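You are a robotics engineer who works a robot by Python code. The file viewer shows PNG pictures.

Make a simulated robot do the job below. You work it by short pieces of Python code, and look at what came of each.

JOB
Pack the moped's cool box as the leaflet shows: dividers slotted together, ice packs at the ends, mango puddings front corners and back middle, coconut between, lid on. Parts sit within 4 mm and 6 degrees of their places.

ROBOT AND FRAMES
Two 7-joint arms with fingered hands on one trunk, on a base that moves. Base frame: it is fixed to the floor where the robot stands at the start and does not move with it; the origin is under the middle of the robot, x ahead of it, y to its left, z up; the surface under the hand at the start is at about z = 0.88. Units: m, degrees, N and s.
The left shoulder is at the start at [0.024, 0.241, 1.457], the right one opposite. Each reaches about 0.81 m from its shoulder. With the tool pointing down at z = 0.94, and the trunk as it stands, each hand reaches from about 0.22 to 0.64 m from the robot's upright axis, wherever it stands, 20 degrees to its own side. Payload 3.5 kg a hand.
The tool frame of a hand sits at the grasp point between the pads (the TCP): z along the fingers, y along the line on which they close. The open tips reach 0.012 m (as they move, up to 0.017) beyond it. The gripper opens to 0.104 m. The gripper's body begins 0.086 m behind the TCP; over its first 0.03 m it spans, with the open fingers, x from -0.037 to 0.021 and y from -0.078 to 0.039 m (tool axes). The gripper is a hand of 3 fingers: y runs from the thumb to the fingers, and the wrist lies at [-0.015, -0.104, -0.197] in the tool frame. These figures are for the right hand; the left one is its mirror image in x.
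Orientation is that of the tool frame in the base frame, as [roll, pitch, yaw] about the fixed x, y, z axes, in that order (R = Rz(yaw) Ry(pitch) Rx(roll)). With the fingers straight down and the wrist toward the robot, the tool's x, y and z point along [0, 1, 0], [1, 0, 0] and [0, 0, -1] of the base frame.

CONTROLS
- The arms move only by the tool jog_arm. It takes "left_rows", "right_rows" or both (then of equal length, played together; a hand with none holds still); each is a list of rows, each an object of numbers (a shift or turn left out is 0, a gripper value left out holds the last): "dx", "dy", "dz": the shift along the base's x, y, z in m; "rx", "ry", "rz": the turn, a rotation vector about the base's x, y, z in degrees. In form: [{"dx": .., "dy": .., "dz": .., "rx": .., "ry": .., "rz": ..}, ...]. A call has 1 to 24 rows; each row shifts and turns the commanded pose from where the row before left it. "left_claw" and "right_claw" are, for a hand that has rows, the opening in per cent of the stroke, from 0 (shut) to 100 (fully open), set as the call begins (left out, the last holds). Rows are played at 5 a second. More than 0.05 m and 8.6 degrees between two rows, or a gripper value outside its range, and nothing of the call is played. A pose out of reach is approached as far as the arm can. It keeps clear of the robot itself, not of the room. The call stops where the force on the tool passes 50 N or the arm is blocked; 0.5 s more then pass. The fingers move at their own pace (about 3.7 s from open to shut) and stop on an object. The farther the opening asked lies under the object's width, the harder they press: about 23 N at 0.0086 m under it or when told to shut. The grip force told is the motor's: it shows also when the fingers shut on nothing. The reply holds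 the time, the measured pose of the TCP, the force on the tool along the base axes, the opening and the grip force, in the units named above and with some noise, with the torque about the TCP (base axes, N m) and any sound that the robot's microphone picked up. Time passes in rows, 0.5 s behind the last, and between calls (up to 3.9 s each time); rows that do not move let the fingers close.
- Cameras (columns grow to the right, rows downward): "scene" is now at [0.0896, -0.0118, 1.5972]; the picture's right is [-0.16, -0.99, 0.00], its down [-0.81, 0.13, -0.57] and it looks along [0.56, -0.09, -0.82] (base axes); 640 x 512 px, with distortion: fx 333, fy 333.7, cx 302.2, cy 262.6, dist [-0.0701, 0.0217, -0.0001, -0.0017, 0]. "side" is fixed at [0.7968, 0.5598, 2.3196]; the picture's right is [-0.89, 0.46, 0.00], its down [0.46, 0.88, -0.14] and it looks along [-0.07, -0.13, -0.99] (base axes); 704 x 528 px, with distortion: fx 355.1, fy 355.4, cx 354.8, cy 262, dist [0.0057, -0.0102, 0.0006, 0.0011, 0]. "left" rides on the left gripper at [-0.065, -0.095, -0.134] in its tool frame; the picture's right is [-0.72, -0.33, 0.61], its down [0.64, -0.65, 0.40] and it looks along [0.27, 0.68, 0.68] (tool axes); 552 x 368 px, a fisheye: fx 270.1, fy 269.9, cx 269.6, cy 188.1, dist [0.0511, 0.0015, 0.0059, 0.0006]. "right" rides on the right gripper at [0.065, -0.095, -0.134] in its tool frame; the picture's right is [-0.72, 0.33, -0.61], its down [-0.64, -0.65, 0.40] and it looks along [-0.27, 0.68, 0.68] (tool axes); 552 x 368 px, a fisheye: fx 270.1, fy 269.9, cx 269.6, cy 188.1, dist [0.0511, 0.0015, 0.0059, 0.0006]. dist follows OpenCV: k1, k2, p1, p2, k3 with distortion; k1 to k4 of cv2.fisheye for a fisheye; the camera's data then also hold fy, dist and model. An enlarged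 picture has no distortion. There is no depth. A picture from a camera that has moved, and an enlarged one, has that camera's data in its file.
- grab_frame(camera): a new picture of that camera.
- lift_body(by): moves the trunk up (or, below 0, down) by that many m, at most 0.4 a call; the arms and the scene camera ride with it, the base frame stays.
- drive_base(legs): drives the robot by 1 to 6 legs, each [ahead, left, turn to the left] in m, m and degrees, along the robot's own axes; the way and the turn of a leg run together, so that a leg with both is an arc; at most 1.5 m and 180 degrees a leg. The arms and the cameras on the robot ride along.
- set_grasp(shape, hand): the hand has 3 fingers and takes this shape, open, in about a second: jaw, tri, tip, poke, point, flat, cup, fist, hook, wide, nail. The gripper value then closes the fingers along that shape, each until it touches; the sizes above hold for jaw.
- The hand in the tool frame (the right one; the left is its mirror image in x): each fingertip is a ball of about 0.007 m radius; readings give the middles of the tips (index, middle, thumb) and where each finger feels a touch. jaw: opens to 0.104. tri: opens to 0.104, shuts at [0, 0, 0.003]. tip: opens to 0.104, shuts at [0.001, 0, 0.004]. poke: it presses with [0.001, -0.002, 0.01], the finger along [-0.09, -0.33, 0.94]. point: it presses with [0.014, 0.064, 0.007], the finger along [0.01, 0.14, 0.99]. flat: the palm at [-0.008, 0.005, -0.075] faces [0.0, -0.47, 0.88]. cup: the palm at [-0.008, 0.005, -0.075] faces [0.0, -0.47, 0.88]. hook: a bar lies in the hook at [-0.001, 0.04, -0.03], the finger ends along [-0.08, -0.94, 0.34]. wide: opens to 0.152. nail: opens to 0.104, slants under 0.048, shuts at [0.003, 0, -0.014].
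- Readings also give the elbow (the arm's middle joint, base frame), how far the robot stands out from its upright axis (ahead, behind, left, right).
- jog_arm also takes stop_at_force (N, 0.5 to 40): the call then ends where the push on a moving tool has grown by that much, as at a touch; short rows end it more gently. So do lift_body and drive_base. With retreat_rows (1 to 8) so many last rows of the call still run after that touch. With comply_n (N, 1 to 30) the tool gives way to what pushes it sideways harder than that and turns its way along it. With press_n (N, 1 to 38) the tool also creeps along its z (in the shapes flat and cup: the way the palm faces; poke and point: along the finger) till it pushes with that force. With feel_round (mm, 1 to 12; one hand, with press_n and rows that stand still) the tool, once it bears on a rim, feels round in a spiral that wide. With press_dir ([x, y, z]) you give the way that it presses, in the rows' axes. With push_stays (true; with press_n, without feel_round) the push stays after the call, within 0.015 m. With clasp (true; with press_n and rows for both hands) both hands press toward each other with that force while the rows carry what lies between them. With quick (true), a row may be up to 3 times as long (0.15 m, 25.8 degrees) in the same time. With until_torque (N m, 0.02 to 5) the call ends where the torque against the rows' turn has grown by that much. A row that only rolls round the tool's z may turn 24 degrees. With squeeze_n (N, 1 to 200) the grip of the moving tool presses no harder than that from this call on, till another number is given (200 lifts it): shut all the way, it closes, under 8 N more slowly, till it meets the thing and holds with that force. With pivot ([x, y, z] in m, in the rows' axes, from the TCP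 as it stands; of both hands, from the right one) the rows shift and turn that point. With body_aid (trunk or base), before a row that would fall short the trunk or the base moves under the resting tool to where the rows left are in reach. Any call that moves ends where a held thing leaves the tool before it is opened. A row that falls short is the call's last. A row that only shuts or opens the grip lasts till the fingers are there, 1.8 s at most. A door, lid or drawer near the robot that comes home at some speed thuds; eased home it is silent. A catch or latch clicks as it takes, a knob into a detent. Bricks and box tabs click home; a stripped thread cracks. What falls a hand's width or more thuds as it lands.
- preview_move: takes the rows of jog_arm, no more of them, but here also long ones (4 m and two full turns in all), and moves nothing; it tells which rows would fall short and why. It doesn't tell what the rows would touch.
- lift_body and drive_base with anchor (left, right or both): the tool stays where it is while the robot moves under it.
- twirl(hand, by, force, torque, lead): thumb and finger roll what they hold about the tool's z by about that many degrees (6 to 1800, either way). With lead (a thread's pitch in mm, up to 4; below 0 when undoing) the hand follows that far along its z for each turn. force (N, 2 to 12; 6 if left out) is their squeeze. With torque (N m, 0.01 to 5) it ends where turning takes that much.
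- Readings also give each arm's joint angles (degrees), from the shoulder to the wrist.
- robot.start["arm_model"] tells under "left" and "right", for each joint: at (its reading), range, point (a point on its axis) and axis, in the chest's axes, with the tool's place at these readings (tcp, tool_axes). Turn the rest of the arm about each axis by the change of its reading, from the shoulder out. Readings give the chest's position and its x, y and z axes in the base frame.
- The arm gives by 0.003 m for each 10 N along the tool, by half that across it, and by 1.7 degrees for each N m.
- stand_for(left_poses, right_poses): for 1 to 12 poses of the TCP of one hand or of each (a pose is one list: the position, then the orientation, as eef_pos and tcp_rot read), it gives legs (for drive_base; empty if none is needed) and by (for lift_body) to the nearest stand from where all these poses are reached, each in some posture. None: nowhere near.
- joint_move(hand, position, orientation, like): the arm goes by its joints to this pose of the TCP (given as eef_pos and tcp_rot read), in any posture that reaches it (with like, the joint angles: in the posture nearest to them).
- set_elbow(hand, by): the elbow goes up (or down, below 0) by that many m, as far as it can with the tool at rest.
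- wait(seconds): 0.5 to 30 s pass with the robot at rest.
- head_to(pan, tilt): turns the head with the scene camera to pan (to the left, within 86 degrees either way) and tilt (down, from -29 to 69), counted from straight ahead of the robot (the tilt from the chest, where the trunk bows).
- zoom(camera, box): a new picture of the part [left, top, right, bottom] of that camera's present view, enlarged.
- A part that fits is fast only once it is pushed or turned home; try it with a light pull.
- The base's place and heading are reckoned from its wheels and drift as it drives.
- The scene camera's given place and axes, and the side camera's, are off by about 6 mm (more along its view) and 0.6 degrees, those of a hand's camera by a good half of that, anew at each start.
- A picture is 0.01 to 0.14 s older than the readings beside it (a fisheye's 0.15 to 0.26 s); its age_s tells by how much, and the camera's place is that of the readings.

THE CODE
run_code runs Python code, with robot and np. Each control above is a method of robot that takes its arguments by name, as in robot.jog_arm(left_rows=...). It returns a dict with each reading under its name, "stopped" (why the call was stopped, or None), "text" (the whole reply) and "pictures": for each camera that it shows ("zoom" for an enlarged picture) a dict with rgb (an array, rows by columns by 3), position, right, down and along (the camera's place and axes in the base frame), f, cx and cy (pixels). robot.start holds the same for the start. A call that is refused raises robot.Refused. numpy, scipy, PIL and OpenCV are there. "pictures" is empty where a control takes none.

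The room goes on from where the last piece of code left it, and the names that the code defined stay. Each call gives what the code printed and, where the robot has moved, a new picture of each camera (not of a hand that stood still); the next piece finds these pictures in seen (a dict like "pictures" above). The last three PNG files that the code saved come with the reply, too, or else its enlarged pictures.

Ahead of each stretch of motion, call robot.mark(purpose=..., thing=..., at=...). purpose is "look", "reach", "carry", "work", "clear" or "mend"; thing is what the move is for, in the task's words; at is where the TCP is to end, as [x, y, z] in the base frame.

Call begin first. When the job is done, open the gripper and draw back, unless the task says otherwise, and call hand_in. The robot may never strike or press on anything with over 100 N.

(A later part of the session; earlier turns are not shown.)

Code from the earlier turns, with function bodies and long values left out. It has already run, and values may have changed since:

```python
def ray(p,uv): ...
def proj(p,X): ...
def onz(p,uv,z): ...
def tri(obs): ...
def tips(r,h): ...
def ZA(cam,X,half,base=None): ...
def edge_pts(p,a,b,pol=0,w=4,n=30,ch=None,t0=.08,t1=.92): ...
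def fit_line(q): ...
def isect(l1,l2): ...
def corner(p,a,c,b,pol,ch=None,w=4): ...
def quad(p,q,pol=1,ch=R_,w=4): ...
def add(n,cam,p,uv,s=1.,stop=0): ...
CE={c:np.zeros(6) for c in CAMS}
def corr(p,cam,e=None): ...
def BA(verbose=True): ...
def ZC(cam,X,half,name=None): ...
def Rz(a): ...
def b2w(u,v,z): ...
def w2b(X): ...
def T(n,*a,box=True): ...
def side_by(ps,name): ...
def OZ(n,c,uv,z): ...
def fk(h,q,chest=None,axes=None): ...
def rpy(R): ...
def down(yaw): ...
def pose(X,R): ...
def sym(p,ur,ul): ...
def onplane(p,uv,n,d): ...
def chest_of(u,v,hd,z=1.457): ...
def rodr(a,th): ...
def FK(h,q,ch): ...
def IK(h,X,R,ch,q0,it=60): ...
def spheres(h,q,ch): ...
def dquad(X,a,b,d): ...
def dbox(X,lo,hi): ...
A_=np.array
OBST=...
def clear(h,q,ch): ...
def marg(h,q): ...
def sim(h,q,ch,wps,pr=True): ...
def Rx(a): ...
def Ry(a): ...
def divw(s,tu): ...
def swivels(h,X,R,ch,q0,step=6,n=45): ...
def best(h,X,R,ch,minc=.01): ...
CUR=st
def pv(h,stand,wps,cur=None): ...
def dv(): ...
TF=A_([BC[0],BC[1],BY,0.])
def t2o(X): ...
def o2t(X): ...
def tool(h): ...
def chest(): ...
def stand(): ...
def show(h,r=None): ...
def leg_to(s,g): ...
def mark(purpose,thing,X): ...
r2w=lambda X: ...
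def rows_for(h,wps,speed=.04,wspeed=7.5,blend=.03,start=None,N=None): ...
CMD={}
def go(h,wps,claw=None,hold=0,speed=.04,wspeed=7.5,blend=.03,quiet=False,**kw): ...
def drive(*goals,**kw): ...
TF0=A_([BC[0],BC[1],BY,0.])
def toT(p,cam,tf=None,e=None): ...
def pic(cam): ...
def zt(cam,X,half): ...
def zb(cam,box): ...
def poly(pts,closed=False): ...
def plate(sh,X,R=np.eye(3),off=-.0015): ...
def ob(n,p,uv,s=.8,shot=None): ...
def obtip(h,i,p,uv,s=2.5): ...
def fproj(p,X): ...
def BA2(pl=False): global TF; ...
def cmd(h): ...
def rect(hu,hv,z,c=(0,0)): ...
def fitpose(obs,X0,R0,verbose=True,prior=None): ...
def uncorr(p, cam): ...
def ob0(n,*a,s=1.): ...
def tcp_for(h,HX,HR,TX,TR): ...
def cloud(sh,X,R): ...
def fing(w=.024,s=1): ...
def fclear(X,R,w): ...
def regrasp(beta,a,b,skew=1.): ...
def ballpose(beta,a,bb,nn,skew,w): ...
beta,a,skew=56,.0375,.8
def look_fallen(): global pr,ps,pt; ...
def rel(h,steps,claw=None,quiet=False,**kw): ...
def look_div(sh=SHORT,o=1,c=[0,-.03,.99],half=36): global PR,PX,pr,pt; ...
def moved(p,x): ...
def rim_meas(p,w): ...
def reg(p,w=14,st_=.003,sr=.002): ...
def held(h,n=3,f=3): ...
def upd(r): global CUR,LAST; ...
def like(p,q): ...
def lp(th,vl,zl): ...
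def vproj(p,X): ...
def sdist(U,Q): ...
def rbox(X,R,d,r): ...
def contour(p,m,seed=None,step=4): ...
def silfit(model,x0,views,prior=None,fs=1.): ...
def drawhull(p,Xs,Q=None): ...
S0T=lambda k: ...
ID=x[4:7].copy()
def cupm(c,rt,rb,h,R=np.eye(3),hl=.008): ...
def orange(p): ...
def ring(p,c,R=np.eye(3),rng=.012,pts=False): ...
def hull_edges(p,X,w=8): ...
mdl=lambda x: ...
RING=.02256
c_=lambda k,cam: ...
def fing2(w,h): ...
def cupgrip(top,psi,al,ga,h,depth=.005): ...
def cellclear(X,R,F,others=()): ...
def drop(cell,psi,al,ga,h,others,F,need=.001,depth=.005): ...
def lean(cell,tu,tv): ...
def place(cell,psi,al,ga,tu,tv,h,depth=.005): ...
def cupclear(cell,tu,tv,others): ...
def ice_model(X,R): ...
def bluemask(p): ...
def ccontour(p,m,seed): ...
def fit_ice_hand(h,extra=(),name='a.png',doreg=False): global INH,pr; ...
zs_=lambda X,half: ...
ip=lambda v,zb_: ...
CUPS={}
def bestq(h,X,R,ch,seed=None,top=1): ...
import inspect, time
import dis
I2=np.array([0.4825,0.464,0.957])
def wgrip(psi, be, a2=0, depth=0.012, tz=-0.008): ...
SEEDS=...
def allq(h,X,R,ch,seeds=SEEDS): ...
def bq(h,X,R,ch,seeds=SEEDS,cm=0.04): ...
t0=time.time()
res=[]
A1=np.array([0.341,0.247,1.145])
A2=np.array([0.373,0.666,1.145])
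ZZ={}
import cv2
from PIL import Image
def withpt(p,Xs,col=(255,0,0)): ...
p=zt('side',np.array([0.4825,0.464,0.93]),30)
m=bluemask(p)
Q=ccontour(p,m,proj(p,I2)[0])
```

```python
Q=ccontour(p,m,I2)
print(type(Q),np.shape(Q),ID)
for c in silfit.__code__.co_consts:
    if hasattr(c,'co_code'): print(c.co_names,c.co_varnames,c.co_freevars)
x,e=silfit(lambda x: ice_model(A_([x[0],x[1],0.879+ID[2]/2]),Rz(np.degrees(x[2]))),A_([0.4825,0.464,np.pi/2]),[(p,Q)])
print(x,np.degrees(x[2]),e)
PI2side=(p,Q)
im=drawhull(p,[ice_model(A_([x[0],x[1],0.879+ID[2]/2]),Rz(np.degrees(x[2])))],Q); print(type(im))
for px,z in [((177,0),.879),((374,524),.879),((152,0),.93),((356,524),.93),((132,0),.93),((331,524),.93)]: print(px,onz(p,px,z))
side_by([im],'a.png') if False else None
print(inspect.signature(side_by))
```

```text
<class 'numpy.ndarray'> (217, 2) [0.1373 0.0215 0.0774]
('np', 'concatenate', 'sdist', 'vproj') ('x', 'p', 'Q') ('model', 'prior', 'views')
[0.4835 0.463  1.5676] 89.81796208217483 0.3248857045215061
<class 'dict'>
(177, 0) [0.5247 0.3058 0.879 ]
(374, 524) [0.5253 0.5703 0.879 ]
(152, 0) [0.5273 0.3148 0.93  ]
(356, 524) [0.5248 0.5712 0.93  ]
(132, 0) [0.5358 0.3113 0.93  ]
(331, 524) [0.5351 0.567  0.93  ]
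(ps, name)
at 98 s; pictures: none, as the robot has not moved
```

```python
I2=np.array([0.4835,0.463,0.9565])
print(OBST['back'](A_([[0.5,0.4,1.0]])),OBST['roll'](A_([[0.357,0.456,1.2],[0.4,0.456,1.145],[0.4,0.456,0.9]])),OBST['green'](A_([[0.4431,1.1326,1.0]])))
OBST['back']=lambda X: 0.536-X[:,0]
def clears(h,q,ch,keys=None):
    S=spheres(h,q,ch);X=A_([s[1] for s in S]);r=A_([s[2] for s in S]);o={}
    for k,f in OBST.items():
        if keys and k not in keys: continue
        d=f(X)-r;i=d.argmin();o[k]=(round(float(d[i]),3),S[i][0])
    return o
t0=time.time(); res=[]
for h,psi,hds,vs in [('left',-90,[-70,-80,-90],[0.52,0.58,0.64])]:
  for hd in hds:
    for v in vs:
      for z in [1.36,1.39]:
        for be in [8,10,12]:
          for a2 in [-5,0,5]:
            X,R=wgrip(psi,be,a2,depth=0.012+abs(np.sin(np.radians(a2)))*0.075); ch=chest_of(-0.272,v,hd,z)
            b=bq(h,X,R,ch,SEEDS[:1])
            if b: res.append((b,h,psi,hd,v,z,be,a2,clears(h,A_(b[3]),ch,['roll','back'])))
print(time.time()-t0)
res.sort(key=lambda r:-r[0][0])
for r in res[:30]: print(r)
```

```text
[0.028] [0.052  0.04   0.1565] [0.0582]
4.670925140380859
((2.4, 54.0, (0.021, 'wrist', 'back'), [20.0, 91.0, -92.0, 56.0, 27.0, 35.0, 54.0]), 'left', -90, -80, 0.52, 1.36, 10, 5, {'back': (0.022, 'wrist'), 'roll': (0.021, 'fore')})
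((2.4, 46.0, (0.021, 'fore', 'roll'), [23.0, 84.0, -98.0, 48.0, 32.0, 37.0, 52.0]), 'left', -90, -80, 0.52, 1.39, 10, 5, {'back': (0.022, 'wrist'), 'roll': (0.018, 'fore')})
((2.4, 29.0, (0.021, 'wrist', 'back'), [-37.0, 84.0, -43.0, 48.0, 40.0, 38.0, 50.0]), 'left', -90, -90, 0.58, 1.39, 10, 5, {'back': (0.021, 'wrist'), 'roll': (0.021, 'fore')})
((2.4, 51.0, (0.021, 'fore', 'roll'), [19.0, 90.0, -92.0, 53.0, 32.0, 32.0, 59.0]), 'left', -90, -90, 0.64, 1.36, 10, 5, {'back': (0.022, 'wrist'), 'roll': (0.021, 'fore')})
((2.33, 29.0, (0.02, 'fore', 'roll'), [49.0, 81.0, -118.0, 47.0, 24.0, 33.0, 61.0]), 'left', -90, -80, 0.58, 1.39, 10, 5, {'back': (0.021, 'wrist'), 'roll': (0.023, 'fore')})
((2.33, 35.0, (0.02, 'wrist', 'back'), [25.0, 92.0, -112.0, 55.0, 51.0, 39.0, 45.0]), 'left', -90, -90, 0.58, 1.36, 10, 5, {'back': (0.019, 'wrist'), 'roll': (0.023, 'fore')})
((2.33, 43.0, (0.02, 'fore', 'roll'), [26.0, 84.0, -104.0, 45.0, 38.0, 35.0, 57.0]), 'left', -90, -90, 0.64, 1.39, 10, 5, {'back': (0.019, 'wrist'), 'roll': (0.025, 'fore')})
((2.27, 44.0, (0.019, 'fore', 'roll'), [4.0, 84.0, -79.0, 46.0, 36.0, 42.0, 47.0]), 'left', -90, -80, 0.52, 1.39, 10, 0, {'back': (0.018, 'wrist'), 'roll': (0.02, 'fore')})
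((2.27, 49.0, (0.019, 'wrist', 'back'), [35.0, 86.0, -94.0, 51.0, 5.0, 34.0, 74.0]), 'left', -90, -80, 0.58, 1.36, 8, 5, {'back': (0.019, 'wrist'), 'roll': (0.019, 'fore')})
((2.27, 32.0, (0.019, 'fore', 'roll'), [54.0, 87.0, -115.0, 55.0, 10.0, 30.0, 69.0]), 'left', -90, -80, 0.58, 1.36, 10, 5, {'back': (0.027, 'wrist'), 'roll': (0.017, 'fore')})
((2.27, 25.0, (0.019, 'fore', 'roll'), [48.0, 81.0, -122.0, 46.0, 37.0, 38.0, 51.0]), 'left', -90, -80, 0.58, 1.39, 10, 0, {'back': (0.018, 'wrist'), 'roll': (0.02, 'fore')})
((2.27, 53.0, (0.019, 'fore', 'roll'), [-9.0, 92.0, -94.0, 57.0, 71.0, 49.0, 31.0]), 'left', -90, -90, 0.52, 1.36, 12, 5, {'back': (0.023, 'wrist'), 'roll': (0.021, 'fore')})
((2.27, 33.0, (0.019, 'wrist', 'back'), [-33.0, 84.0, -63.0, 46.0, 59.0, 48.0, 40.0]), 'left', -90, -90, 0.52, 1.39, 10, 5, {'back': (0.017, 'wrist'), 'roll': (0.024, 'fore')})
((2.27, 54.0, (0.019, 'fore', 'roll'), [1.0, 93.0, -89.0, 58.0, 57.0, 38.0, 39.0]), 'left', -90, -90, 0.58, 1.36, 12, 5, {'back': (0.024, 'wrist'), 'roll': (0.02, 'fore')})
((2.27, 51.0, (0.019, 'wrist', 'back'), [15.0, 90.0, -93.0, 53.0, 45.0, 37.0, 49.0]), 'left', -90, -90, 0.64, 1.36, 10, 0, {'back': (0.02, 'wrist'), 'roll': (0.018, 'fore')})
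((2.27, 43.0, (0.019, 'fore', 'roll'), [21.0, 84.0, -102.0, 45.0, 49.0, 40.0, 49.0]), 'left', -90, -90, 0.64, 1.39, 10, 0, {'back': (0.017, 'wrist'), 'roll': (0.022, 'fore')})
((2.2, 52.0, (0.018, 'wrist', 'back'), [17.0, 91.0, -93.0, 54.0, 38.0, 41.0, 46.0]), 'left', -90, -80, 0.52, 1.36, 10, 0, {'back': (0.017, 'wrist'), 'roll': (0.023, 'fore')})
((2.2, 55.0, (0.018, 'fore', 'roll'), [-10.0, 92.0, -64.0, 59.0, 34.0, 33.0, 48.0]), 'left', -90, -80, 0.52, 1.36, 12, 5, {'back': (0.029, 'wrist'), 'roll': (0.015, 'fore')})
((2.2, 21.0, (0.018, 'fore', 'roll'), [47.0, 85.0, -126.0, 52.0, 42.0, 36.0, 44.0]), 'left', -90, -80, 0.52, 1.39, 12, 5, {'back': (0.028, 'wrist'), 'roll': (0.016, 'fore')})
((2.2, 44.0, (0.018, 'fore', 'roll'), [39.0, 88.0, -103.0, 54.0, 22.0, 34.0, 59.0]), 'left', -90, -80, 0.58, 1.36, 10, 0, {'back': (0.021, 'wrist'), 'roll': (0.017, 'fore')})
((2.2, 41.0, (0.018, 'wrist', 'back'), [33.0, 80.0, -96.0, 43.0, 12.0, 36.0, 69.0]), 'left', -90, -80, 0.58, 1.39, 8, 5, {'back': (0.017, 'wrist'), 'roll': (0.021, 'fore')})
((2.2, 52.0, (0.018, 'wrist', 'back'), [-9.0, 91.0, -94.0, 54.0, 68.0, 51.0, 36.0]), 'left', -90, -90, 0.52, 1.36, 10, 5, {'back': (0.017, 'wrist'), 'roll': (0.025, 'fore')})
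((2.2, 48.0, (0.018, 'fore', 'roll'), [-4.0, 85.0, -99.0, 50.0, 71.0, 49.0, 33.0]), 'left', -90, -90, 0.52, 1.39, 12, 5, {'back': (0.028, 'wrist'), 'roll': (0.013, 'fore')})
((2.2, 55.0, (0.018, 'fore', 'roll'), [-2.0, 92.0, -90.0, 57.0, 65.0, 45.0, 34.0]), 'left', -90, -90, 0.58, 1.36, 12, 0, {'back': (0.024, 'wrist'), 'roll': (0.016, 'fore')})
((2.2, 44.0, (0.018, 'wrist', 'back'), [-21.0, 84.0, -66.0, 46.0, 55.0, 46.0, 42.0]), 'left', -90, -90, 0.58, 1.39, 10, 0, {'back': (0.018, 'wrist'), 'roll': (0.019, 'fore')})
((2.2, 49.0, (0.018, 'fore', 'roll'), [7.0, 87.0, -96.0, 51.0, 57.0, 39.0, 40.0]), 'left', -90, -90, 0.58, 1.39, 12, 5, {'back': (0.024, 'wrist'), 'roll': (0.021, 'fore')})
((2.2, 39.0, (0.018, 'wrist', 'back'), [-4.0, 81.0, -63.0, 41.0, 19.0, 36.0, 68.0]), 'left', -90, -90, 0.64, 1.39, 8, 5, {'back': (0.018, 'wrist'), 'roll': (0.017, 'fore')})
((2.13, 55.0, (0.017, 'fore', 'roll'), [16.0, 92.0, -92.0, 57.0, 42.0, 39.0, 41.0]), 'left', -90, -80, 0.52, 1.36, 12, 0, {'back': (0.023, 'wrist'), 'roll': (0.019, 'fore')})
((2.13, 42.0, (0.017, 'wrist', 'back'), [-16.0, 81.0, -45.0, 44.0, 8.0, 39.0, 65.0]), 'left', -90, -80, 0.52, 1.39, 8, 5, {'back': (0.016, 'wrist'), 'roll': (0.019, 'fore')})
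((2.13, 21.0, (0.017, 'fore', 'roll'), [42.0, 84.0, -126.0, 50.0, 52.0, 43.0, 38.0]), 'left', -90, -80, 0.52, 1.39, 12, 0, {'back': (0.026, 'wrist'), 'roll': (0.013, 'fore')})
at 98 s; pictures: none, as the robot has not moved
```

```python
def Q_(h): return A_(CUR[h+'_joint angles'],float)
ch=chest()
o=sim('right',Q_('right'),ch,[('up',A_([0.005,-0.12,1.05]),down(-88)),('travel',A_([0.12,0.04,1.22]),down(-37))])
print(type(o),len(o)); 
qR=o[0] if np.shape(o[0])==(7,) else (o if np.shape(o)==(7,) else None); print(qR)
def drivecheck(qs,stands,z,n=6):
    for a,b in zip(stands[:-1],stands[1:]):
        lg=leg_to(A_(a,float),A_(b,float)); w={h:(9,) for h in qs}; umax=-9
        for t in np.linspace(0,1,n+1):
            th=np.radians(lg[2])*t; 
            V=np.eye(2) if abs(th)<1e-6 else A_([[np.sin(th),-(1-np.cos(th))],[1-np.cos(th),np.sin(th)]])/th
            d=Rz(a[2])[:2,:2]@V@(A_(lg[:2])*t); s=(a[0]+d[0],a[1]+d[1],a[2]+lg[2]*t); umax=max(umax,s[0])
            for h,q in qs.items(): w[h]=min(w[h],clear(h,q,chest_of(*s,z)))
        print(np.round(lg,3),'end',np.round(s,3),'umax %.3f'%umax,w)
```

```text
up [ -51.    7.   14.  139.  -17. -108.  117.] err 0.000 marg 5.0 (0.088, 'hand', 'box') elbow [-0.25 -0.17  1.28]
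  travel [   4.  -15.    9.  144.  -59. -115.   25.] err 0.053 marg 0.0 (0.139, 'hand', 'box') elbow [-0.11  0.09  1.2 ]
<class 'tuple'> 2
[   4.389   -15.2633    9.0534  144.      -58.9928 -115.       24.8323]
at 98 s; pictures: none, as the robot has not moved
```

```python
o=sim('right',Q_('right'),ch,[('up',A_([0.02,-0.12,1.04]),down(-87)),('travel',A_([0.26,-0.07,1.22]),down(-37))])
qR=o[0]
drivecheck({'right':qR,'left':Q_('left')},[stand()[:3],(-0.33,0.55,50),(-0.272,1.29,50)],1.487)
M3=A_([.4431,1.1326,.945])
for st in [(-0.272,1.29,50,1.487),(-0.272,1.29,50,1.44),(-0.272,1.27,58,1.487)]:
    print(st)
    sim('right',qR,chest_of(*st),[('hover',M3+[0,0,0.07],down(-25)),('grasp',M3-[0,0,0.002],down(-25))])
print(pv('right',(-0.272,1.29,50,1.487),[('hover',M3+[0,0,0.07],down(-25)),('grasp',M3-[0,0,0.002],down(-25))]))
print(cupgrip(M3,-25,0,0,'right'), CUPS)
print(place('FR',50,0,0,4,2,'right'))
```

```text
up [ -49.    8.   15.  136.  -16. -107.  117.] err 0.000 marg 8.0 (0.083, 'hand', 'box') elbow [-0.23 -0.17  1.27]
  travel [   6.   13.   40.  134.  -16. -115.   25.] err 0.000 marg 0.0 (0.128, 'hand', 'box') elbow [-0.01 -0.03  1.2 ]
[ 0.219  0.31  11.884] end [-0.33  0.55 50.  ] umax -0.272 {'right': (0.043, 'elbow', 'cool'), 'left': (0.164, 'hand', 'cool')}
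[0.604 0.431 0.   ] end [-0.272  1.29  50.   ] umax -0.272 {'right': (0.02, 'elbow', 'cool'), 'left': (0.284, 'hand', 'cool')}
(-0.272, 1.29, 50, 1.487)
  hover [ 12.  19.  41.  74. -13. -63.  35.] err 0.000 marg 8.0 (0.055, 'hand', 'back') elbow [0.06 1.14 1.22]
  grasp [ 14.  21.  40.  55. -17. -48.  41.] err 0.000 marg 43.0 (0.008, 'hand', 'green') elbow [0.08 1.14 1.22]
(-0.272, 1.29, 50, 1.44)
  hover [ 12.  20.  42.  82. -12. -72.  32.] err 0.000 marg 8.0 (0.055, 'hand', 'back') elbow [0.07 1.14 1.17]
  grasp [ 12.  19.  41.  68. -15. -58.  37.] err 0.000 marg 42.0 (0.008, 'hand', 'green') elbow [0.06 1.14 1.17]
(-0.272, 1.27, 58, 1.487)
  hover [  5.  19.  51.  79. -12. -65.  35.] err 0.000 marg 8.0 (0.055, 'hand', 'back') elbow [0.06 1.14 1.21]
  grasp [  7.  20.  49.  61. -16. -50.  40.] err 0.000 marg 42.0 (0.008, 'hand', 'green') elbow [0.07 1.14 1.21]
every row is in reach
(array([0.4443, 1.1334, 0.943 ]), array([[ 0.4226,  0.9063,  0.    ],
       [ 0.9063, -0.4226, -0.    ],
       [ 0.    ,  0.    , -1.    ]])) {'m1': array([-0.0521,  0.2373,  0.945 ]), 'm2': array([0.0976, 0.2944, 0.945 ]), 'm3': array([0.4431, 1.1326, 0.945 ]), 'c1': array([0.2538, 0.1895, 0.945 ]), 'c2': array([0.0639, 0.9037, 0.945 ]), 'c3': array([-0.0394,  0.894 ,  0.945 ])}
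(array([-0.0323, -0.0696,  0.9611]), array([[-0.765 ,  0.6403, -0.0697],
       [ 0.6433,  0.7648, -0.0349],
       [ 0.031 , -0.0715, -0.997 ]]))
at 98 s; pictures: scene, side
```

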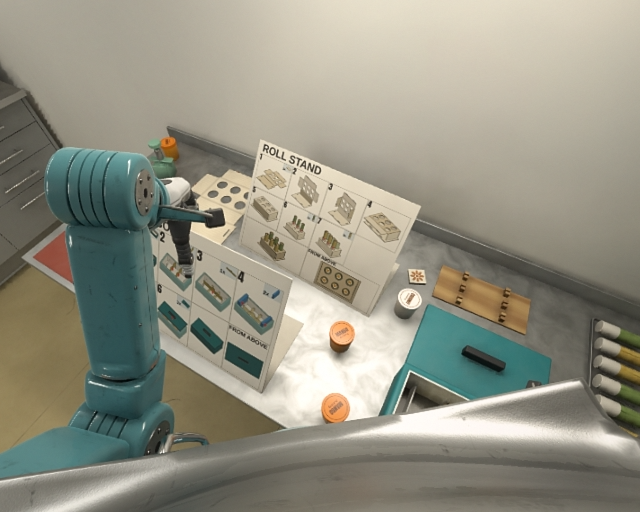

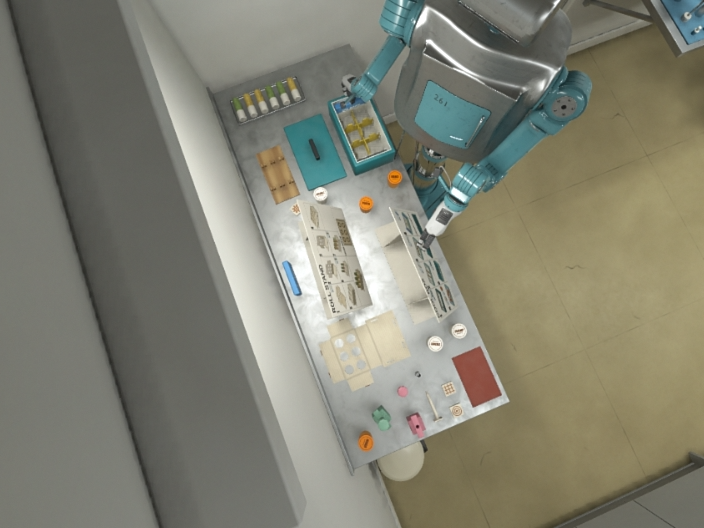

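```python
XT=A_([0.28,-0.07,1.21])
mark('clear','ice pack',XT)
r=go('right',[(A_([0.006,-0.124,1.035]),down(-89)),(XT,down(-37))],claw=75,speed=0.045,wspeed=8)
print(Q_('right'),stand())
drivecheck({'right':Q_('right'),'left':Q_('left')},[stand()[:3],(-0.35,1.0,50),(-0.272,1.29,50)],stand()[3],12)
```

```text
right tcp [ 0.2779 -0.0693  1.2111] rot [ -0.2   0.2 -36.7] F [0.6 1.1 0.6] T [ 0.01 -0.02 -0.01] w 0.077 0.0 q [  -5.   30.   32.  129.    2. -114.   48.] (0.173, 'elbow', 'box') t 100.7
Traceback (most recent call last):
  File "code91", line 3, in <module>
    r=go('right',[(A_([0.006,-0.124,1.035]),down(-89)),(XT,down(-37))],claw=75,speed=0.045,wspeed=8)
  File "code26", line 38, in go
    if not quiet:show(h,r)
                 ~~~~^^^^^
  File "code23", line 16, in show
    ex={k:v for k,v in r.items() if k not in st.keys()}
                                             ^^^^^^^
AttributeError: 'tuple' object has no attribute 'keys'
at 101 s; pictures: scene, right, side
```

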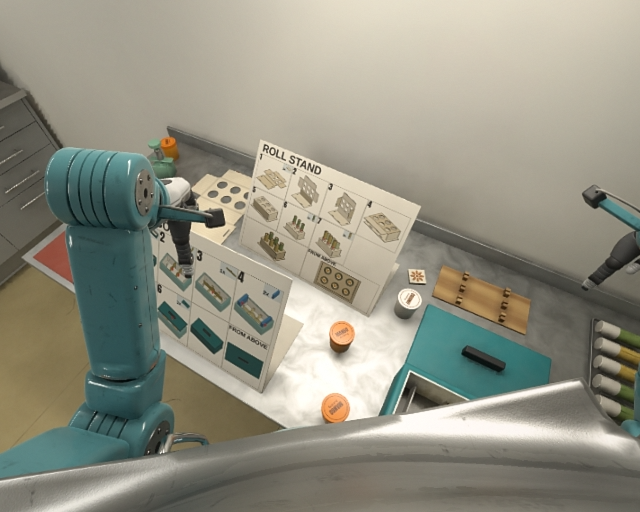

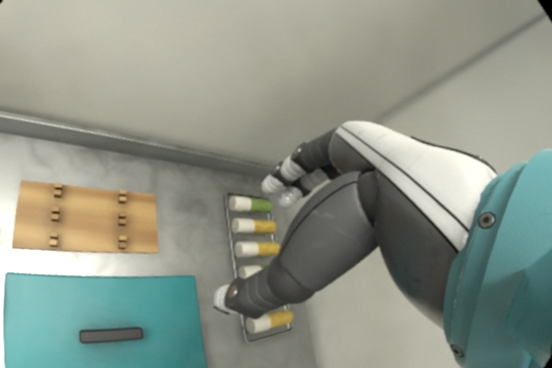

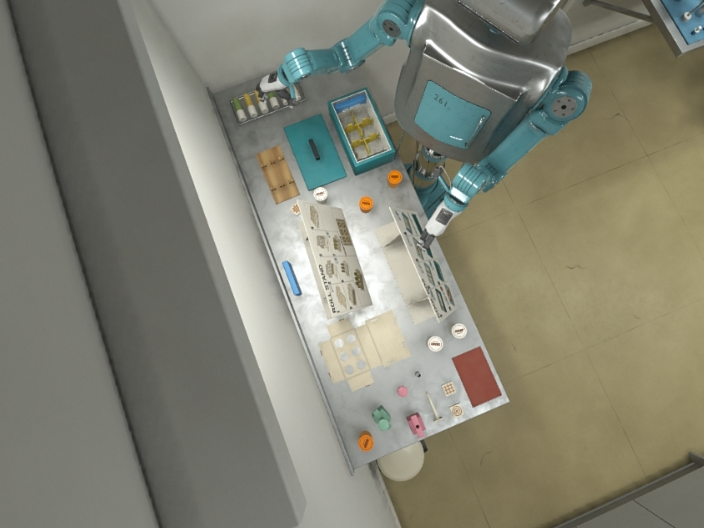

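```python
st=robot.start
import types
def gnames(c):
    s={i.argval for i in dis.get_instructions(c) if i.opname in('LOAD_GLOBAL','STORE_GLOBAL')}
    for k in c.co_consts:
        if hasattr(k,'co_code'): s|=gnames(k)
    return s
used={}
for k_,v_ in list(globals().items()):
    if isinstance(v_,types.FunctionType) and v_.__globals__ is globals():
        for n_ in gnames(v_.__code__):
            if n_ in globals() and not callable(globals()[n_]) and not isinstance(globals()[n_],types.ModuleType): used.setdefault(n_,[]).append(k_)
for k_,v_ in OBST.items(): print(k_,gnames(v_.__code__))
print(used)
print(Q_('right'),stand(),TF,TF0,CE)
drivecheck({'right':Q_('right'),'left':Q_('left')},[stand()[:3],(-0.35,1.0,50),(-0.272,1.29,50)],stand()[3],12)
LIDP={'right':zt('right',A_([0.21,0.0,0.92]),50),'scene':zt('scene',A_([0.21,0.0,0.92]),40),'side':zt('side',A_([0.21,0.0,0.92]),40)}
side_by([LIDP['right'],LIDP['scene'],LIDP['side']],'a.png')
```

```text
table {'dbox'}
back set()
rwall set()
box {'dbox'}
cool {'dquad', 'A_'}
roll {'dquad', 'A_'}
green {'dbox'}
pink {'dbox'}
{'robot': ['Z', 'ZA', 'ZC', 'pv', 'mark', 'go', 'drive', 'pic', 'rel'], 'C': ['T', 'OZ', 'ob0', 'S0T'], 'OBS': ['add', 'BA'], 'CE': ['corr', 'BA', 'BA2'], 'PT': ['BA'], 'FIX': ['BA', 'obtip', 'BA2'], 'CAMS': ['BA', 'BA2'], 'BC': ['b2w', 'w2b'], 'BY': ['b2w', 'w2b'], 'AM': ['fk'], '_AM': ['FK'], 'LIM': ['IK', 'marg'], 'OBST': ['clear', 'clears'], 'TF': ['stand', 't2o', 'o2t', 'tool', 'chest', 'show', 'rows_for', 'go', 'toT', 'BA2', 'rel'], 'CUR': ['stand', 'pv', 'upd', 'tool', 'chest', 'show', 'ob', 'obtip', 'look_fallen', 'held', 'Q_'], 'QN': ['best', 'bestq'], 'LAST': ['upd', 'held'], 'st': ['show', 'drive'], 'a': ['r2w'], 'y': ['r2w'], 'x': ['r2w'], 'CMD': ['go', 'drive'], 'TF0': ['toT', 'BA2', 'S0T'],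 'O2': ['ob', 'BA2', 'ob0'], 'STOP': ['ob', 'BA2'], 'LM': ['BA2'], 'TFS': ['BA2'], 'S0': ['uncorr'], 'cm': ['ob0', 'S0T'], 'KL': ['fclear'], 'KF': ['fclear'], 'FR': ['regrasp', 'ballpose', 'look_fallen'], 'FX': ['regrasp', 'ballpose', 'look_fallen'], 'SHORT': ['look_fallen'], 'pr': ['look_fallen', 'look_div', 'fit_ice_hand'], 'ps': ['look_fallen'], 'LONG': ['look_fallen'], 'pt': ['look_fallen', 'look_div'], 'INH': ['look_div', 'fit_ice_hand'], 'PR': ['look_div'], 'PX': ['look_div'], 'RIMZ': ['rim_meas'], 'HX': ['lp', 'ip'], 'HR': ['lp', 'ip'], 'SPH': ['rbox'], 'CIR': ['cupm', 'ring'], 'RING': ['ring'], 'P': ['c_'], 'FA': ['fing2'], '_lo': ['cellclear'], 'CELL': ['cellclear', 'drop', 'lean'], '_bn': ['cellclear'], '_hi': ['cellclear'], 'FLOOR': ['lean'], 'CUPP': ['cupclear'], 'ID': ['ice_model', 'ip'], 'PTREG': ['zs_'], 'I2': ['wgrip']}
[  -4.7   29.7   32.3  129.1    1.5 -114.4   48.3] [-0.272   0.1761 38.1159  1.4875] [ 0.4307 -0.0937 -5.6159  0.    ] [ 0.4335 -0.0916 -5.3859  0.    ] {'scene': array([-0.0075, -0.001 , -0.0132,  0.0059, -0.0039, -0.0004]), 'side': array([-0.0013, -0.0022, -0.0034, -0.003 , -0.0013, -0.0001]), 'left': array([-0.0015, -0.0013, -0.0033, -0.0029,  0.0015, -0.0001]), 'right': array([ 0.0005,  0.0017, -0.0032,  0.0007,  0.0089, -0.004 ])}
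[ 0.518  0.648 11.884] end [-0.35  1.   50.  ] umax -0.272 {'right': (0.03, 'elbow', 'cool'), 'left': (0.164, 'hand', 'cool')}
[0.272 0.127 0.   ] end [-0.272  1.29  50.   ] umax -0.272 {'right': (0.047, 'elbow', 'cool'), 'left': (0.365, 'elbow', 'table')}
at 101 s; pictures: a.png
```

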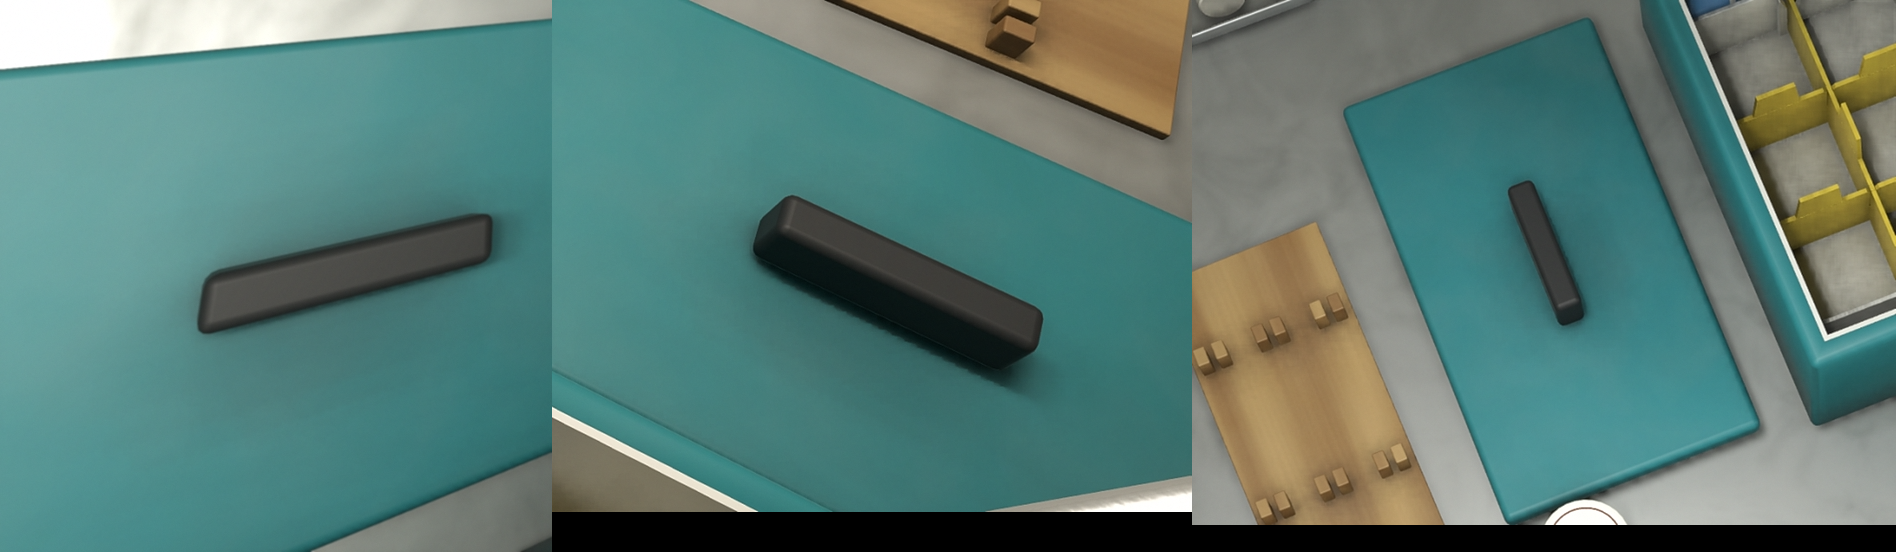

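```python
drivecheck({'right':Q_('right'),'left':Q_('left')},[stand()[:3],(-0.38,1.0,46),(-0.272,1.29,50)],stand()[3],12)
mark('reach','mango pudding',M3)
r=drive([-0.38,1.0,46],[-0.272,1.29,50])
print(stand(),tool('right')[0])
```

```text
[0.472 0.685 7.884] end [-0.38  1.   46.  ] umax -0.272 {'right': (0.055, 'elbow', 'cool'), 'left': (0.164, 'hand', 'cool')}
[0.288 0.114 4.   ] end [-0.272  1.29  50.   ] umax -0.272 {'right': (0.064, 'elbow', 'cool'), 'left': (0.37, 'elbow', 'table')}
drive [[0.472, 0.685, 7.884], [0.288, 0.114, 4.0]] None [-0.2691  1.2821 49.8159  1.4872] {}
[-0.2691  1.2821 49.8159  1.4872] [0.3218 1.1502 1.2103]
at 107 s; pictures: scene, right, left, side
```

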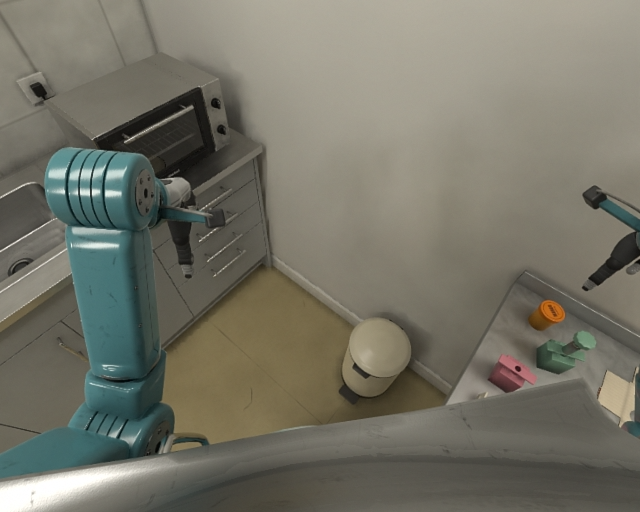

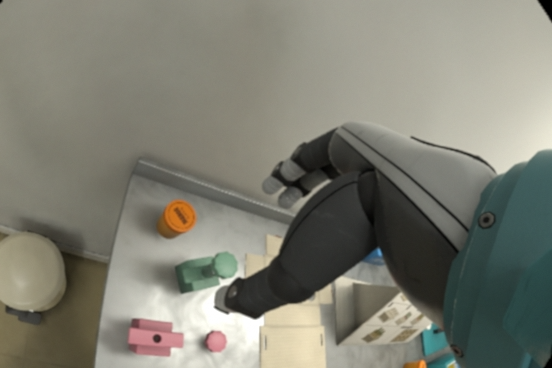

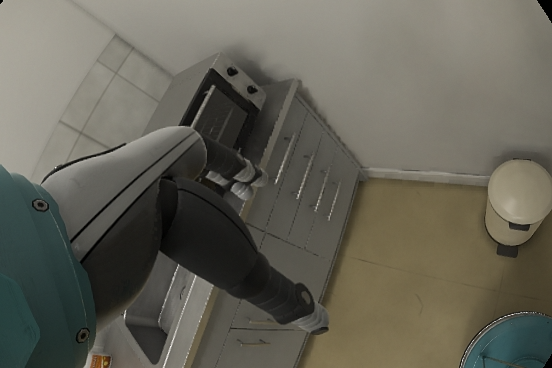

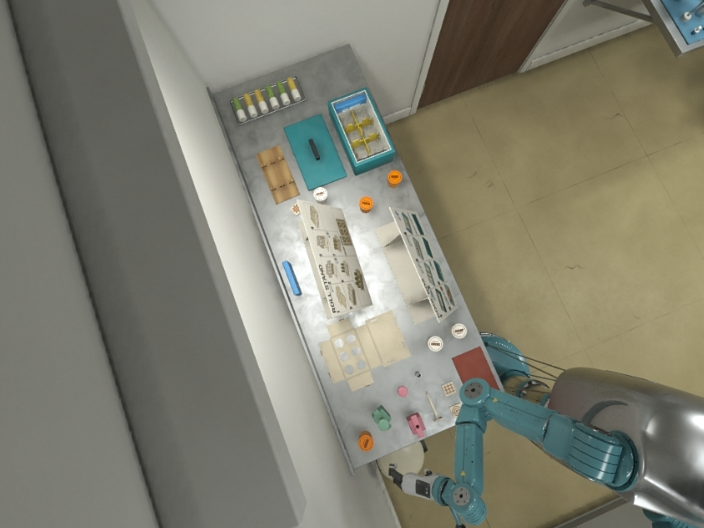

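```python
KN=A_([0.358,1.079,1.011])
pa=zt('right',(M3+KN)/2,55);pb=zt('scene',(M3+KN)/2,45)
for pp in (pa,pb):
    print(ring(pp,M3,rng=0.03))
side_by([pa,pb],'a.png')
ca=ring(pa,M3,rng=0.03)[0];cb=ring(pb,M3,rng=0.03)[0]
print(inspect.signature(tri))
def tri2(pairs):
    A=np.zeros((3,3));b=np.zeros(3)
    for p,X in pairs:
        d=A_(X)-p['position'] if len(X)==3 else ray(p,X).ravel()
        d=d/np.linalg.norm(d);M=np.eye(3)-np.outer(d,d);A+=M;b+=M@p['position']
    return np.linalg.solve(A,b)
print(tri2([(pa,ca),(pb,cb)]),proj(pa,KN),proj(pb,KN))
```

```text
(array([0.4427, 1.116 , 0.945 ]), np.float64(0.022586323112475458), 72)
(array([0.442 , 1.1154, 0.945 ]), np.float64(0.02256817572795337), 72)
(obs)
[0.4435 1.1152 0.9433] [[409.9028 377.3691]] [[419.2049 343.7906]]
at 107 s; pictures: a.png
```

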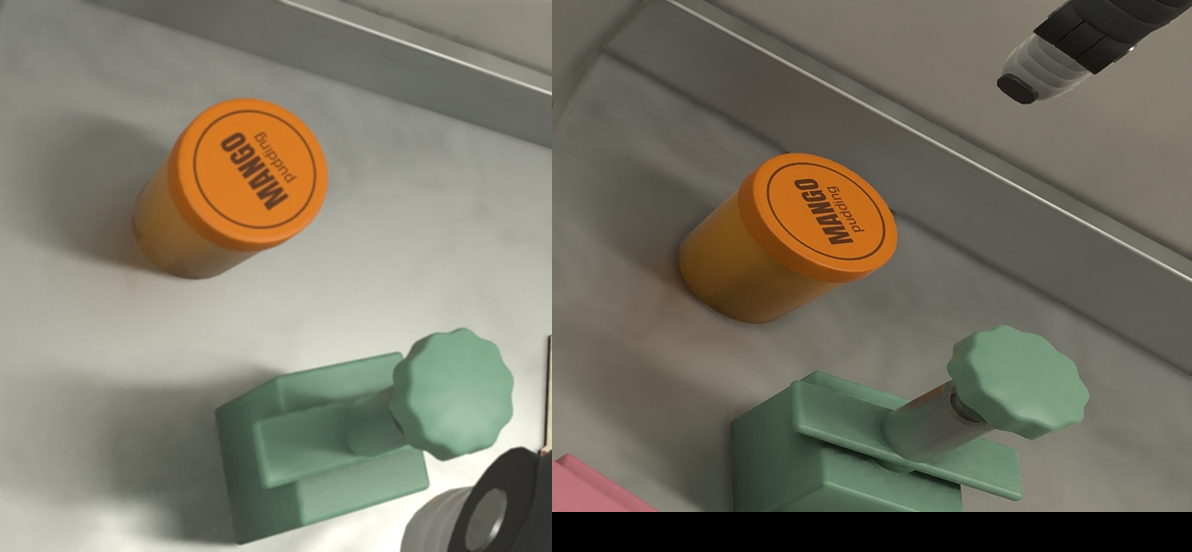

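```python
kn=tri2([(pa,(453,392)),(pb,(466,379))]);print(kn)
print([onz(pa,px,z) for px,z in [((552,95),0.93),((268,0),0.93),((552,150),.879),((60,0),.879)]])
print([onz(pb,px,z) for px,z in [((640,283),0.93),((122,0),0.93),((640,378),.879),((54,52),.879)]])
def reloc(obs,true,dyaw=None):
    # obs: where landmarks appear in the present table frame; true: their table coordinates
    global TF
    o=A_([t2o(A_([x[0],x[1],0.9]))[:2] for x in obs]);t=A_([x[:2] for x in true])
    if dyaw is None:
        a_=t-t.mean(0);b_=o-o.mean(0);yaw=np.degrees(np.arctan2((a_[:,0]*b_[:,1]-a_[:,1]*b_[:,0]).sum(),(a_*b_).sum()))
    else: yaw=TF[2]+dyaw
    c=o.mean(0)-Rz(yaw)[:2,:2]@t.mean(0)
    old=TF.copy();TF=A_([c[0],c[1],yaw,TF[3]])
    print('TF',old,'->',TF,'res mm',np.round((o-(t@Rz(yaw)[:2,:2].T+c))*1000,1).tolist(),'stand',stand())
print(t2o(A_([0,0,0.9])),t2o(A_([1,0,0.9])))
```

```text
Traceback (most recent call last):
  File "code95", line 1, in <module>
    kn=tri2([(pa,(453,392)),(pb,(466,379))]);print(kn)
  File "code94", line 11, in tri2
    d=A_(X)-p['position'] if len(X)==3 else ray(p,X).ravel()
                                            ^^^^^^^^^^^^^^
AttributeError: 'tuple' object has no attribute 'ravel'
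at 107 s; pictures: none, as the robot has not moved
```

```python
def tri2(pairs):
    A=np.zeros((3,3));b=np.zeros(3)
    for p,X in pairs:
        d=(A_(X) if len(X)==3 else onz(p,X,0.9))-p['position']
        d=d/np.linalg.norm(d);M=np.eye(3)-np.outer(d,d);A+=M;b+=M@p['position']
    return np.linalg.solve(A,b)
kn=tri2([(pa,(453,392)),(pb,(466,379))]);print(kn)
print([onz(pa,px,z) for px,z in [((552,95),0.93),((268,0),0.93),((552,150),.879),((60,0),.879)]])
print([onz(pb,px,z) for px,z in [((640,283),0.93),((122,0),0.93),((640,378),.879),((54,52),.879)]])
def reloc(obs,true,dyaw=None):
    # obs: where landmarks appear in the present table frame; true: their table coordinates
    global TF
    o=A_([t2o(A_([x[0],x[1],0.9]))[:2] for x in obs]);t=A_([x[:2] for x in true])
    if dyaw is None:
        a_=t-t.mean(0);b_=o-o.mean(0);yaw=np.degrees(np.arctan2((a_[:,0]*b_[:,1]-a_[:,1]*b_[:,0]).sum(),(a_*b_).sum()))
    else: yaw=TF[2]+dyaw
    c=o.mean(0)-Rz(yaw)[:2,:2]@t.mean(0)
    old=TF.copy();TF=A_([c[0],c[1],yaw,TF[3]])
    print('TF',old,'->',TF,'res mm',np.round((o-(t@Rz(yaw)[:2,:2].T+c))*1000,1).tolist(),'stand',stand())
print(t2o(A_([0,0,0.9])),t2o(A_([1,0,0.9])))
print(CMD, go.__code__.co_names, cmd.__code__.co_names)
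```

```text
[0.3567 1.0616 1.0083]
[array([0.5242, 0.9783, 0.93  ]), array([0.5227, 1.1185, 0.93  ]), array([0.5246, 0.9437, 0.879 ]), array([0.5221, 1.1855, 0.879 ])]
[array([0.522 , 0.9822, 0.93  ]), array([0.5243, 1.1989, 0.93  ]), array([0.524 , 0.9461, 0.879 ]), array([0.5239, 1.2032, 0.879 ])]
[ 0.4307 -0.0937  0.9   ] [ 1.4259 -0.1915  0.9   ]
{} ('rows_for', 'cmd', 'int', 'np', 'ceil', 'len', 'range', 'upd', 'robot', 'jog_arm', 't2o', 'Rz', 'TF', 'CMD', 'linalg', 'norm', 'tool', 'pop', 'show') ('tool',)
at 107 s; pictures: none, as the robot has not moved
```

```python
reloc([(ca+cb)/2],[M3],0)
KN=A_([0.3574,1.0785,1.009])
def dcyl(X,c,r,zt_):
    d=np.hypot(X[:,0]-c[0],X[:,1]-c[1])-r;dz=X[:,2]-zt_
    return np.where((d>0)|(dz>0),np.hypot(np.maximum(d,0),np.maximum(dz,0)),np.maximum(d,dz))
OBST['green']=lambda X: np.minimum(dcyl(X,KN,0.02,1.011),dbox(X,[.305,1.045,0.87],[.385,1.13,0.96]))
fz=fing2(0.077,'right');print([np.shape(k) for k in fz],set(fz[2]))
for ps_ in (-25,-32,-40):
    GX,GR=cupgrip(M3,ps_,0,0,'right',0.008)
    W=fz[0]@GR.T+GX
    print(ps_,GX,(OBST['green'](W)-fz[1]).min(),(OBST['back'](W)-fz[1]).min())
    sim('right',Q_('right'),chest(),[('hover',GX+[0,0,0.09],GR),('grasp',GX,GR)])
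```

```text
TF [ 0.4307 -0.0937 -5.6159  0.    ] -> [ 0.4284 -0.1104 -5.6159  0.    ] res mm [[0.0, 0.0]] stand [-0.2684  1.299  49.8159  1.4872]
[(45, 3), (45,), (45,)] {'mid2', 'th0', 'idx2', 'mid0', 'th2', 'idx1', 'mid1', 'th1', 'idx0'}
-25 [0.4443 1.1334 0.94  ] 0.018722090969791765 0.03544338698944344
  hover [  2.  30.  27.  79.  -1. -69.  50.] err 0.000 marg 9.0 (0.053, 'hand', 'back') elbow [0.08 1.08 1.23]
  grasp [  7.  28.  23.  56.  -7. -50.  55.] err 0.000 marg 51.0 (0.038, 'hand', 'green') elbow [0.09 1.11 1.23]
-32 [0.4444 1.1333 0.94  ] 0.02435134086801716 0.03976060458616981
  hover [  4.  29.  26.  77.  -6. -72.  56.] err 0.000 marg 8.0 (0.054, 'hand', 'back') elbow [0.08 1.09 1.23]
  grasp [ 10.  28.  22.  54. -12. -54.  63.] err 0.000 marg 48.0 (0.041, 'hand', 'green') elbow [0.09 1.12 1.23]
-40 [0.4445 1.1331 0.94  ] 0.030703846774900484 0.0440131331493856
  hover [  7.  29.  26.  75. -10. -76.  63.] err 0.000 marg 7.0 (0.056, 'hand', 'back') elbow [0.09 1.1  1.23]
  grasp [ 13.  27.  22.  51. -16. -57.  71.] err 0.000 marg 45.0 (0.044, 'hand', 'green') elbow [0.1  1.13 1.24]
at 107 s; pictures: none, as the robot has not moved
```

```python
GX,GR=cupgrip(M3,-32,0,0,'right',0.0065)
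mark('reach','mango pudding',GX)
r=go('right',[(GX+[0,0,0.09],GR),(GX+[0,0,0.025],GR,0.025),(GX,GR,0.012)],speed=0.04)
def incup(h,guess,half=60,name=None,up=None,rng=0.012):
    pp=zt(h,guess,half); c_,rr_,n_=ring(pp,guess,rng=rng) if up is None else ring(pp,guess,up,rng)
    c3=pp['position']+(c_-pp['position'])*RING/rr_
    X_,R_=tool(h)
    print('ring',c_,'r %.5f'%rr_,n_,'scaled',c3,'in tool mm',np.round(R_.T@(c_-X_)*1000,1),np.round(R_.T@(c3-X_)*1000,1))
    return pp,c_,c3
pp,_,_=incup('right',M3)
print(tips(CUR,'right'))
```

```text
right tcp [0.4425 1.1332 0.9417] rot [  0.1   0.1 -32.1] F [-0.7  0.   0.2] T [-0.01 -0.02 -0.01] w 0.0771 0.1 q [ 10.  27.  23.  55. -12. -54.  62.] (0.042, 'hand', 'green') t 110.1
   stopped: None {"right joints allow a turn about the tool's z of": [30.0, -50.0]}
ring [0.4431 1.1328 0.945 ] r 0.02281 49 scaled [0.4425 1.134  0.9465] in tool mm [-0.1  0.8 -3.3] [ 0.7 -0.3 -4.8]
[[1.0203 0.9502 0.9379]
 [1.0094 0.9376 0.9377]
 [0.9419 1.0036 0.9382]]
at 110 s; pictures: scene, right, side, 409_zoom.png
```

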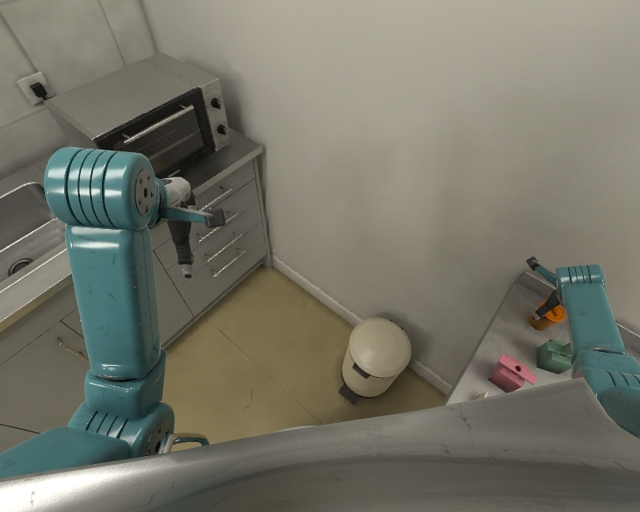

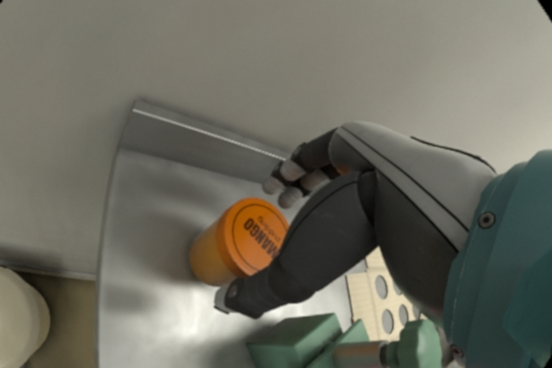

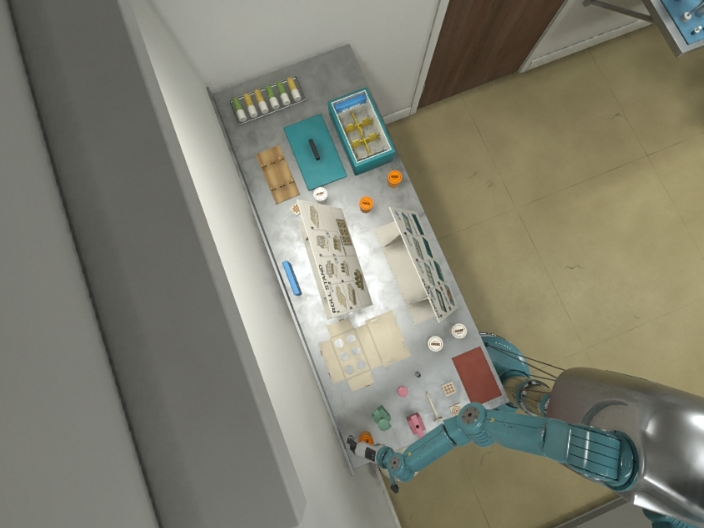

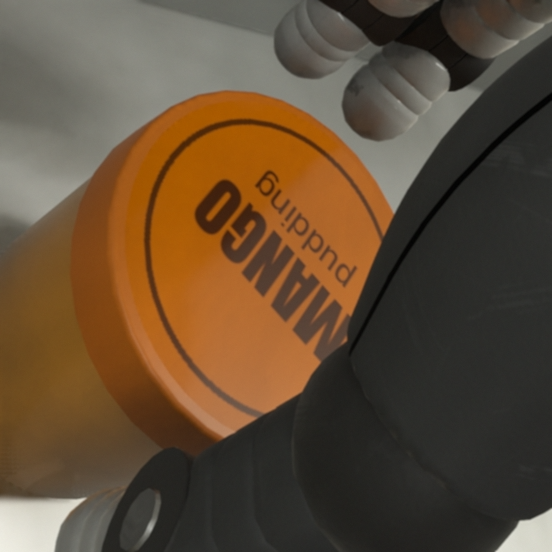

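```python
r=rel('right',[[0,0,0]],claw=0,squeeze_n=9)
print(held('right'),CUR.get('right_touch'))
if CUR['right_grip_width']>0.045 and CUR['right_finger_force']>4:
    mark('carry','mango pudding',[0.30,1.16,1.26])
    r=rel('right',[[0,0,0.008],[0,0,0.014],[0,0,0.018]])
    print(held('right'))
    pp,_,_=incup('right',M3+[0,0,0.04])
```

```text
right tcp [0.4426 1.1332 0.9417] rot [  0.1   0.1 -32. ] F [0.6 0.4 0.1] T [-0.02 -0.01  0.  ] w 0.0475 9.1 q [ 10.  27.  23.  55. -12. -54.  62.] (0.041, 'hand', 'green') t 112.4
   stopped: None {'left_mean force': [-0.05, 0.07, -0.05], 'right_mean force': [-0.09, 0.08, 0.16], 'right_touch': [[0.0049, 0.0241, 0.0039], [-0.0089, 0.0238, 0.0041], [-0.0008, -0.0305, 0.0032]], "right joints allow a turn about the tool's z of": [30.0, -50.0]}
True [[0.0049, 0.0241, 0.0039], [-0.0089, 0.0238, 0.0041], [-0.0008, -0.0305, 0.0032]]
right tcp [0.4431 1.134  0.9826] rot [  0.1   0.1 -32. ] F [ 1.4  0.  -1.3] T [-0.04 -0.02 -0.02] w 0.0468 9.3 q [  6.  27.  25.  67.  -9. -63.  58.] (0.056, 'hand', 'back') t 113.4
   stopped: None {'right_touch': [[0.005, 0.0247, 0.0037], [-0.009, 0.023, 0.0041], [-0.0003, -0.0306, 0.0034]], "right joints allow a turn about the tool's z of": [50.0, -90.0]}
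True
ring [0.4404 1.1327 0.985 ] r 0.02292 44 scaled [0.4396 1.1343 0.9871] in tool mm [-2.5 -1.6 -2.4] [-1.5 -3.1 -4.5]
at 113 s; pictures: scene, right, side, 414_zoom.png
```

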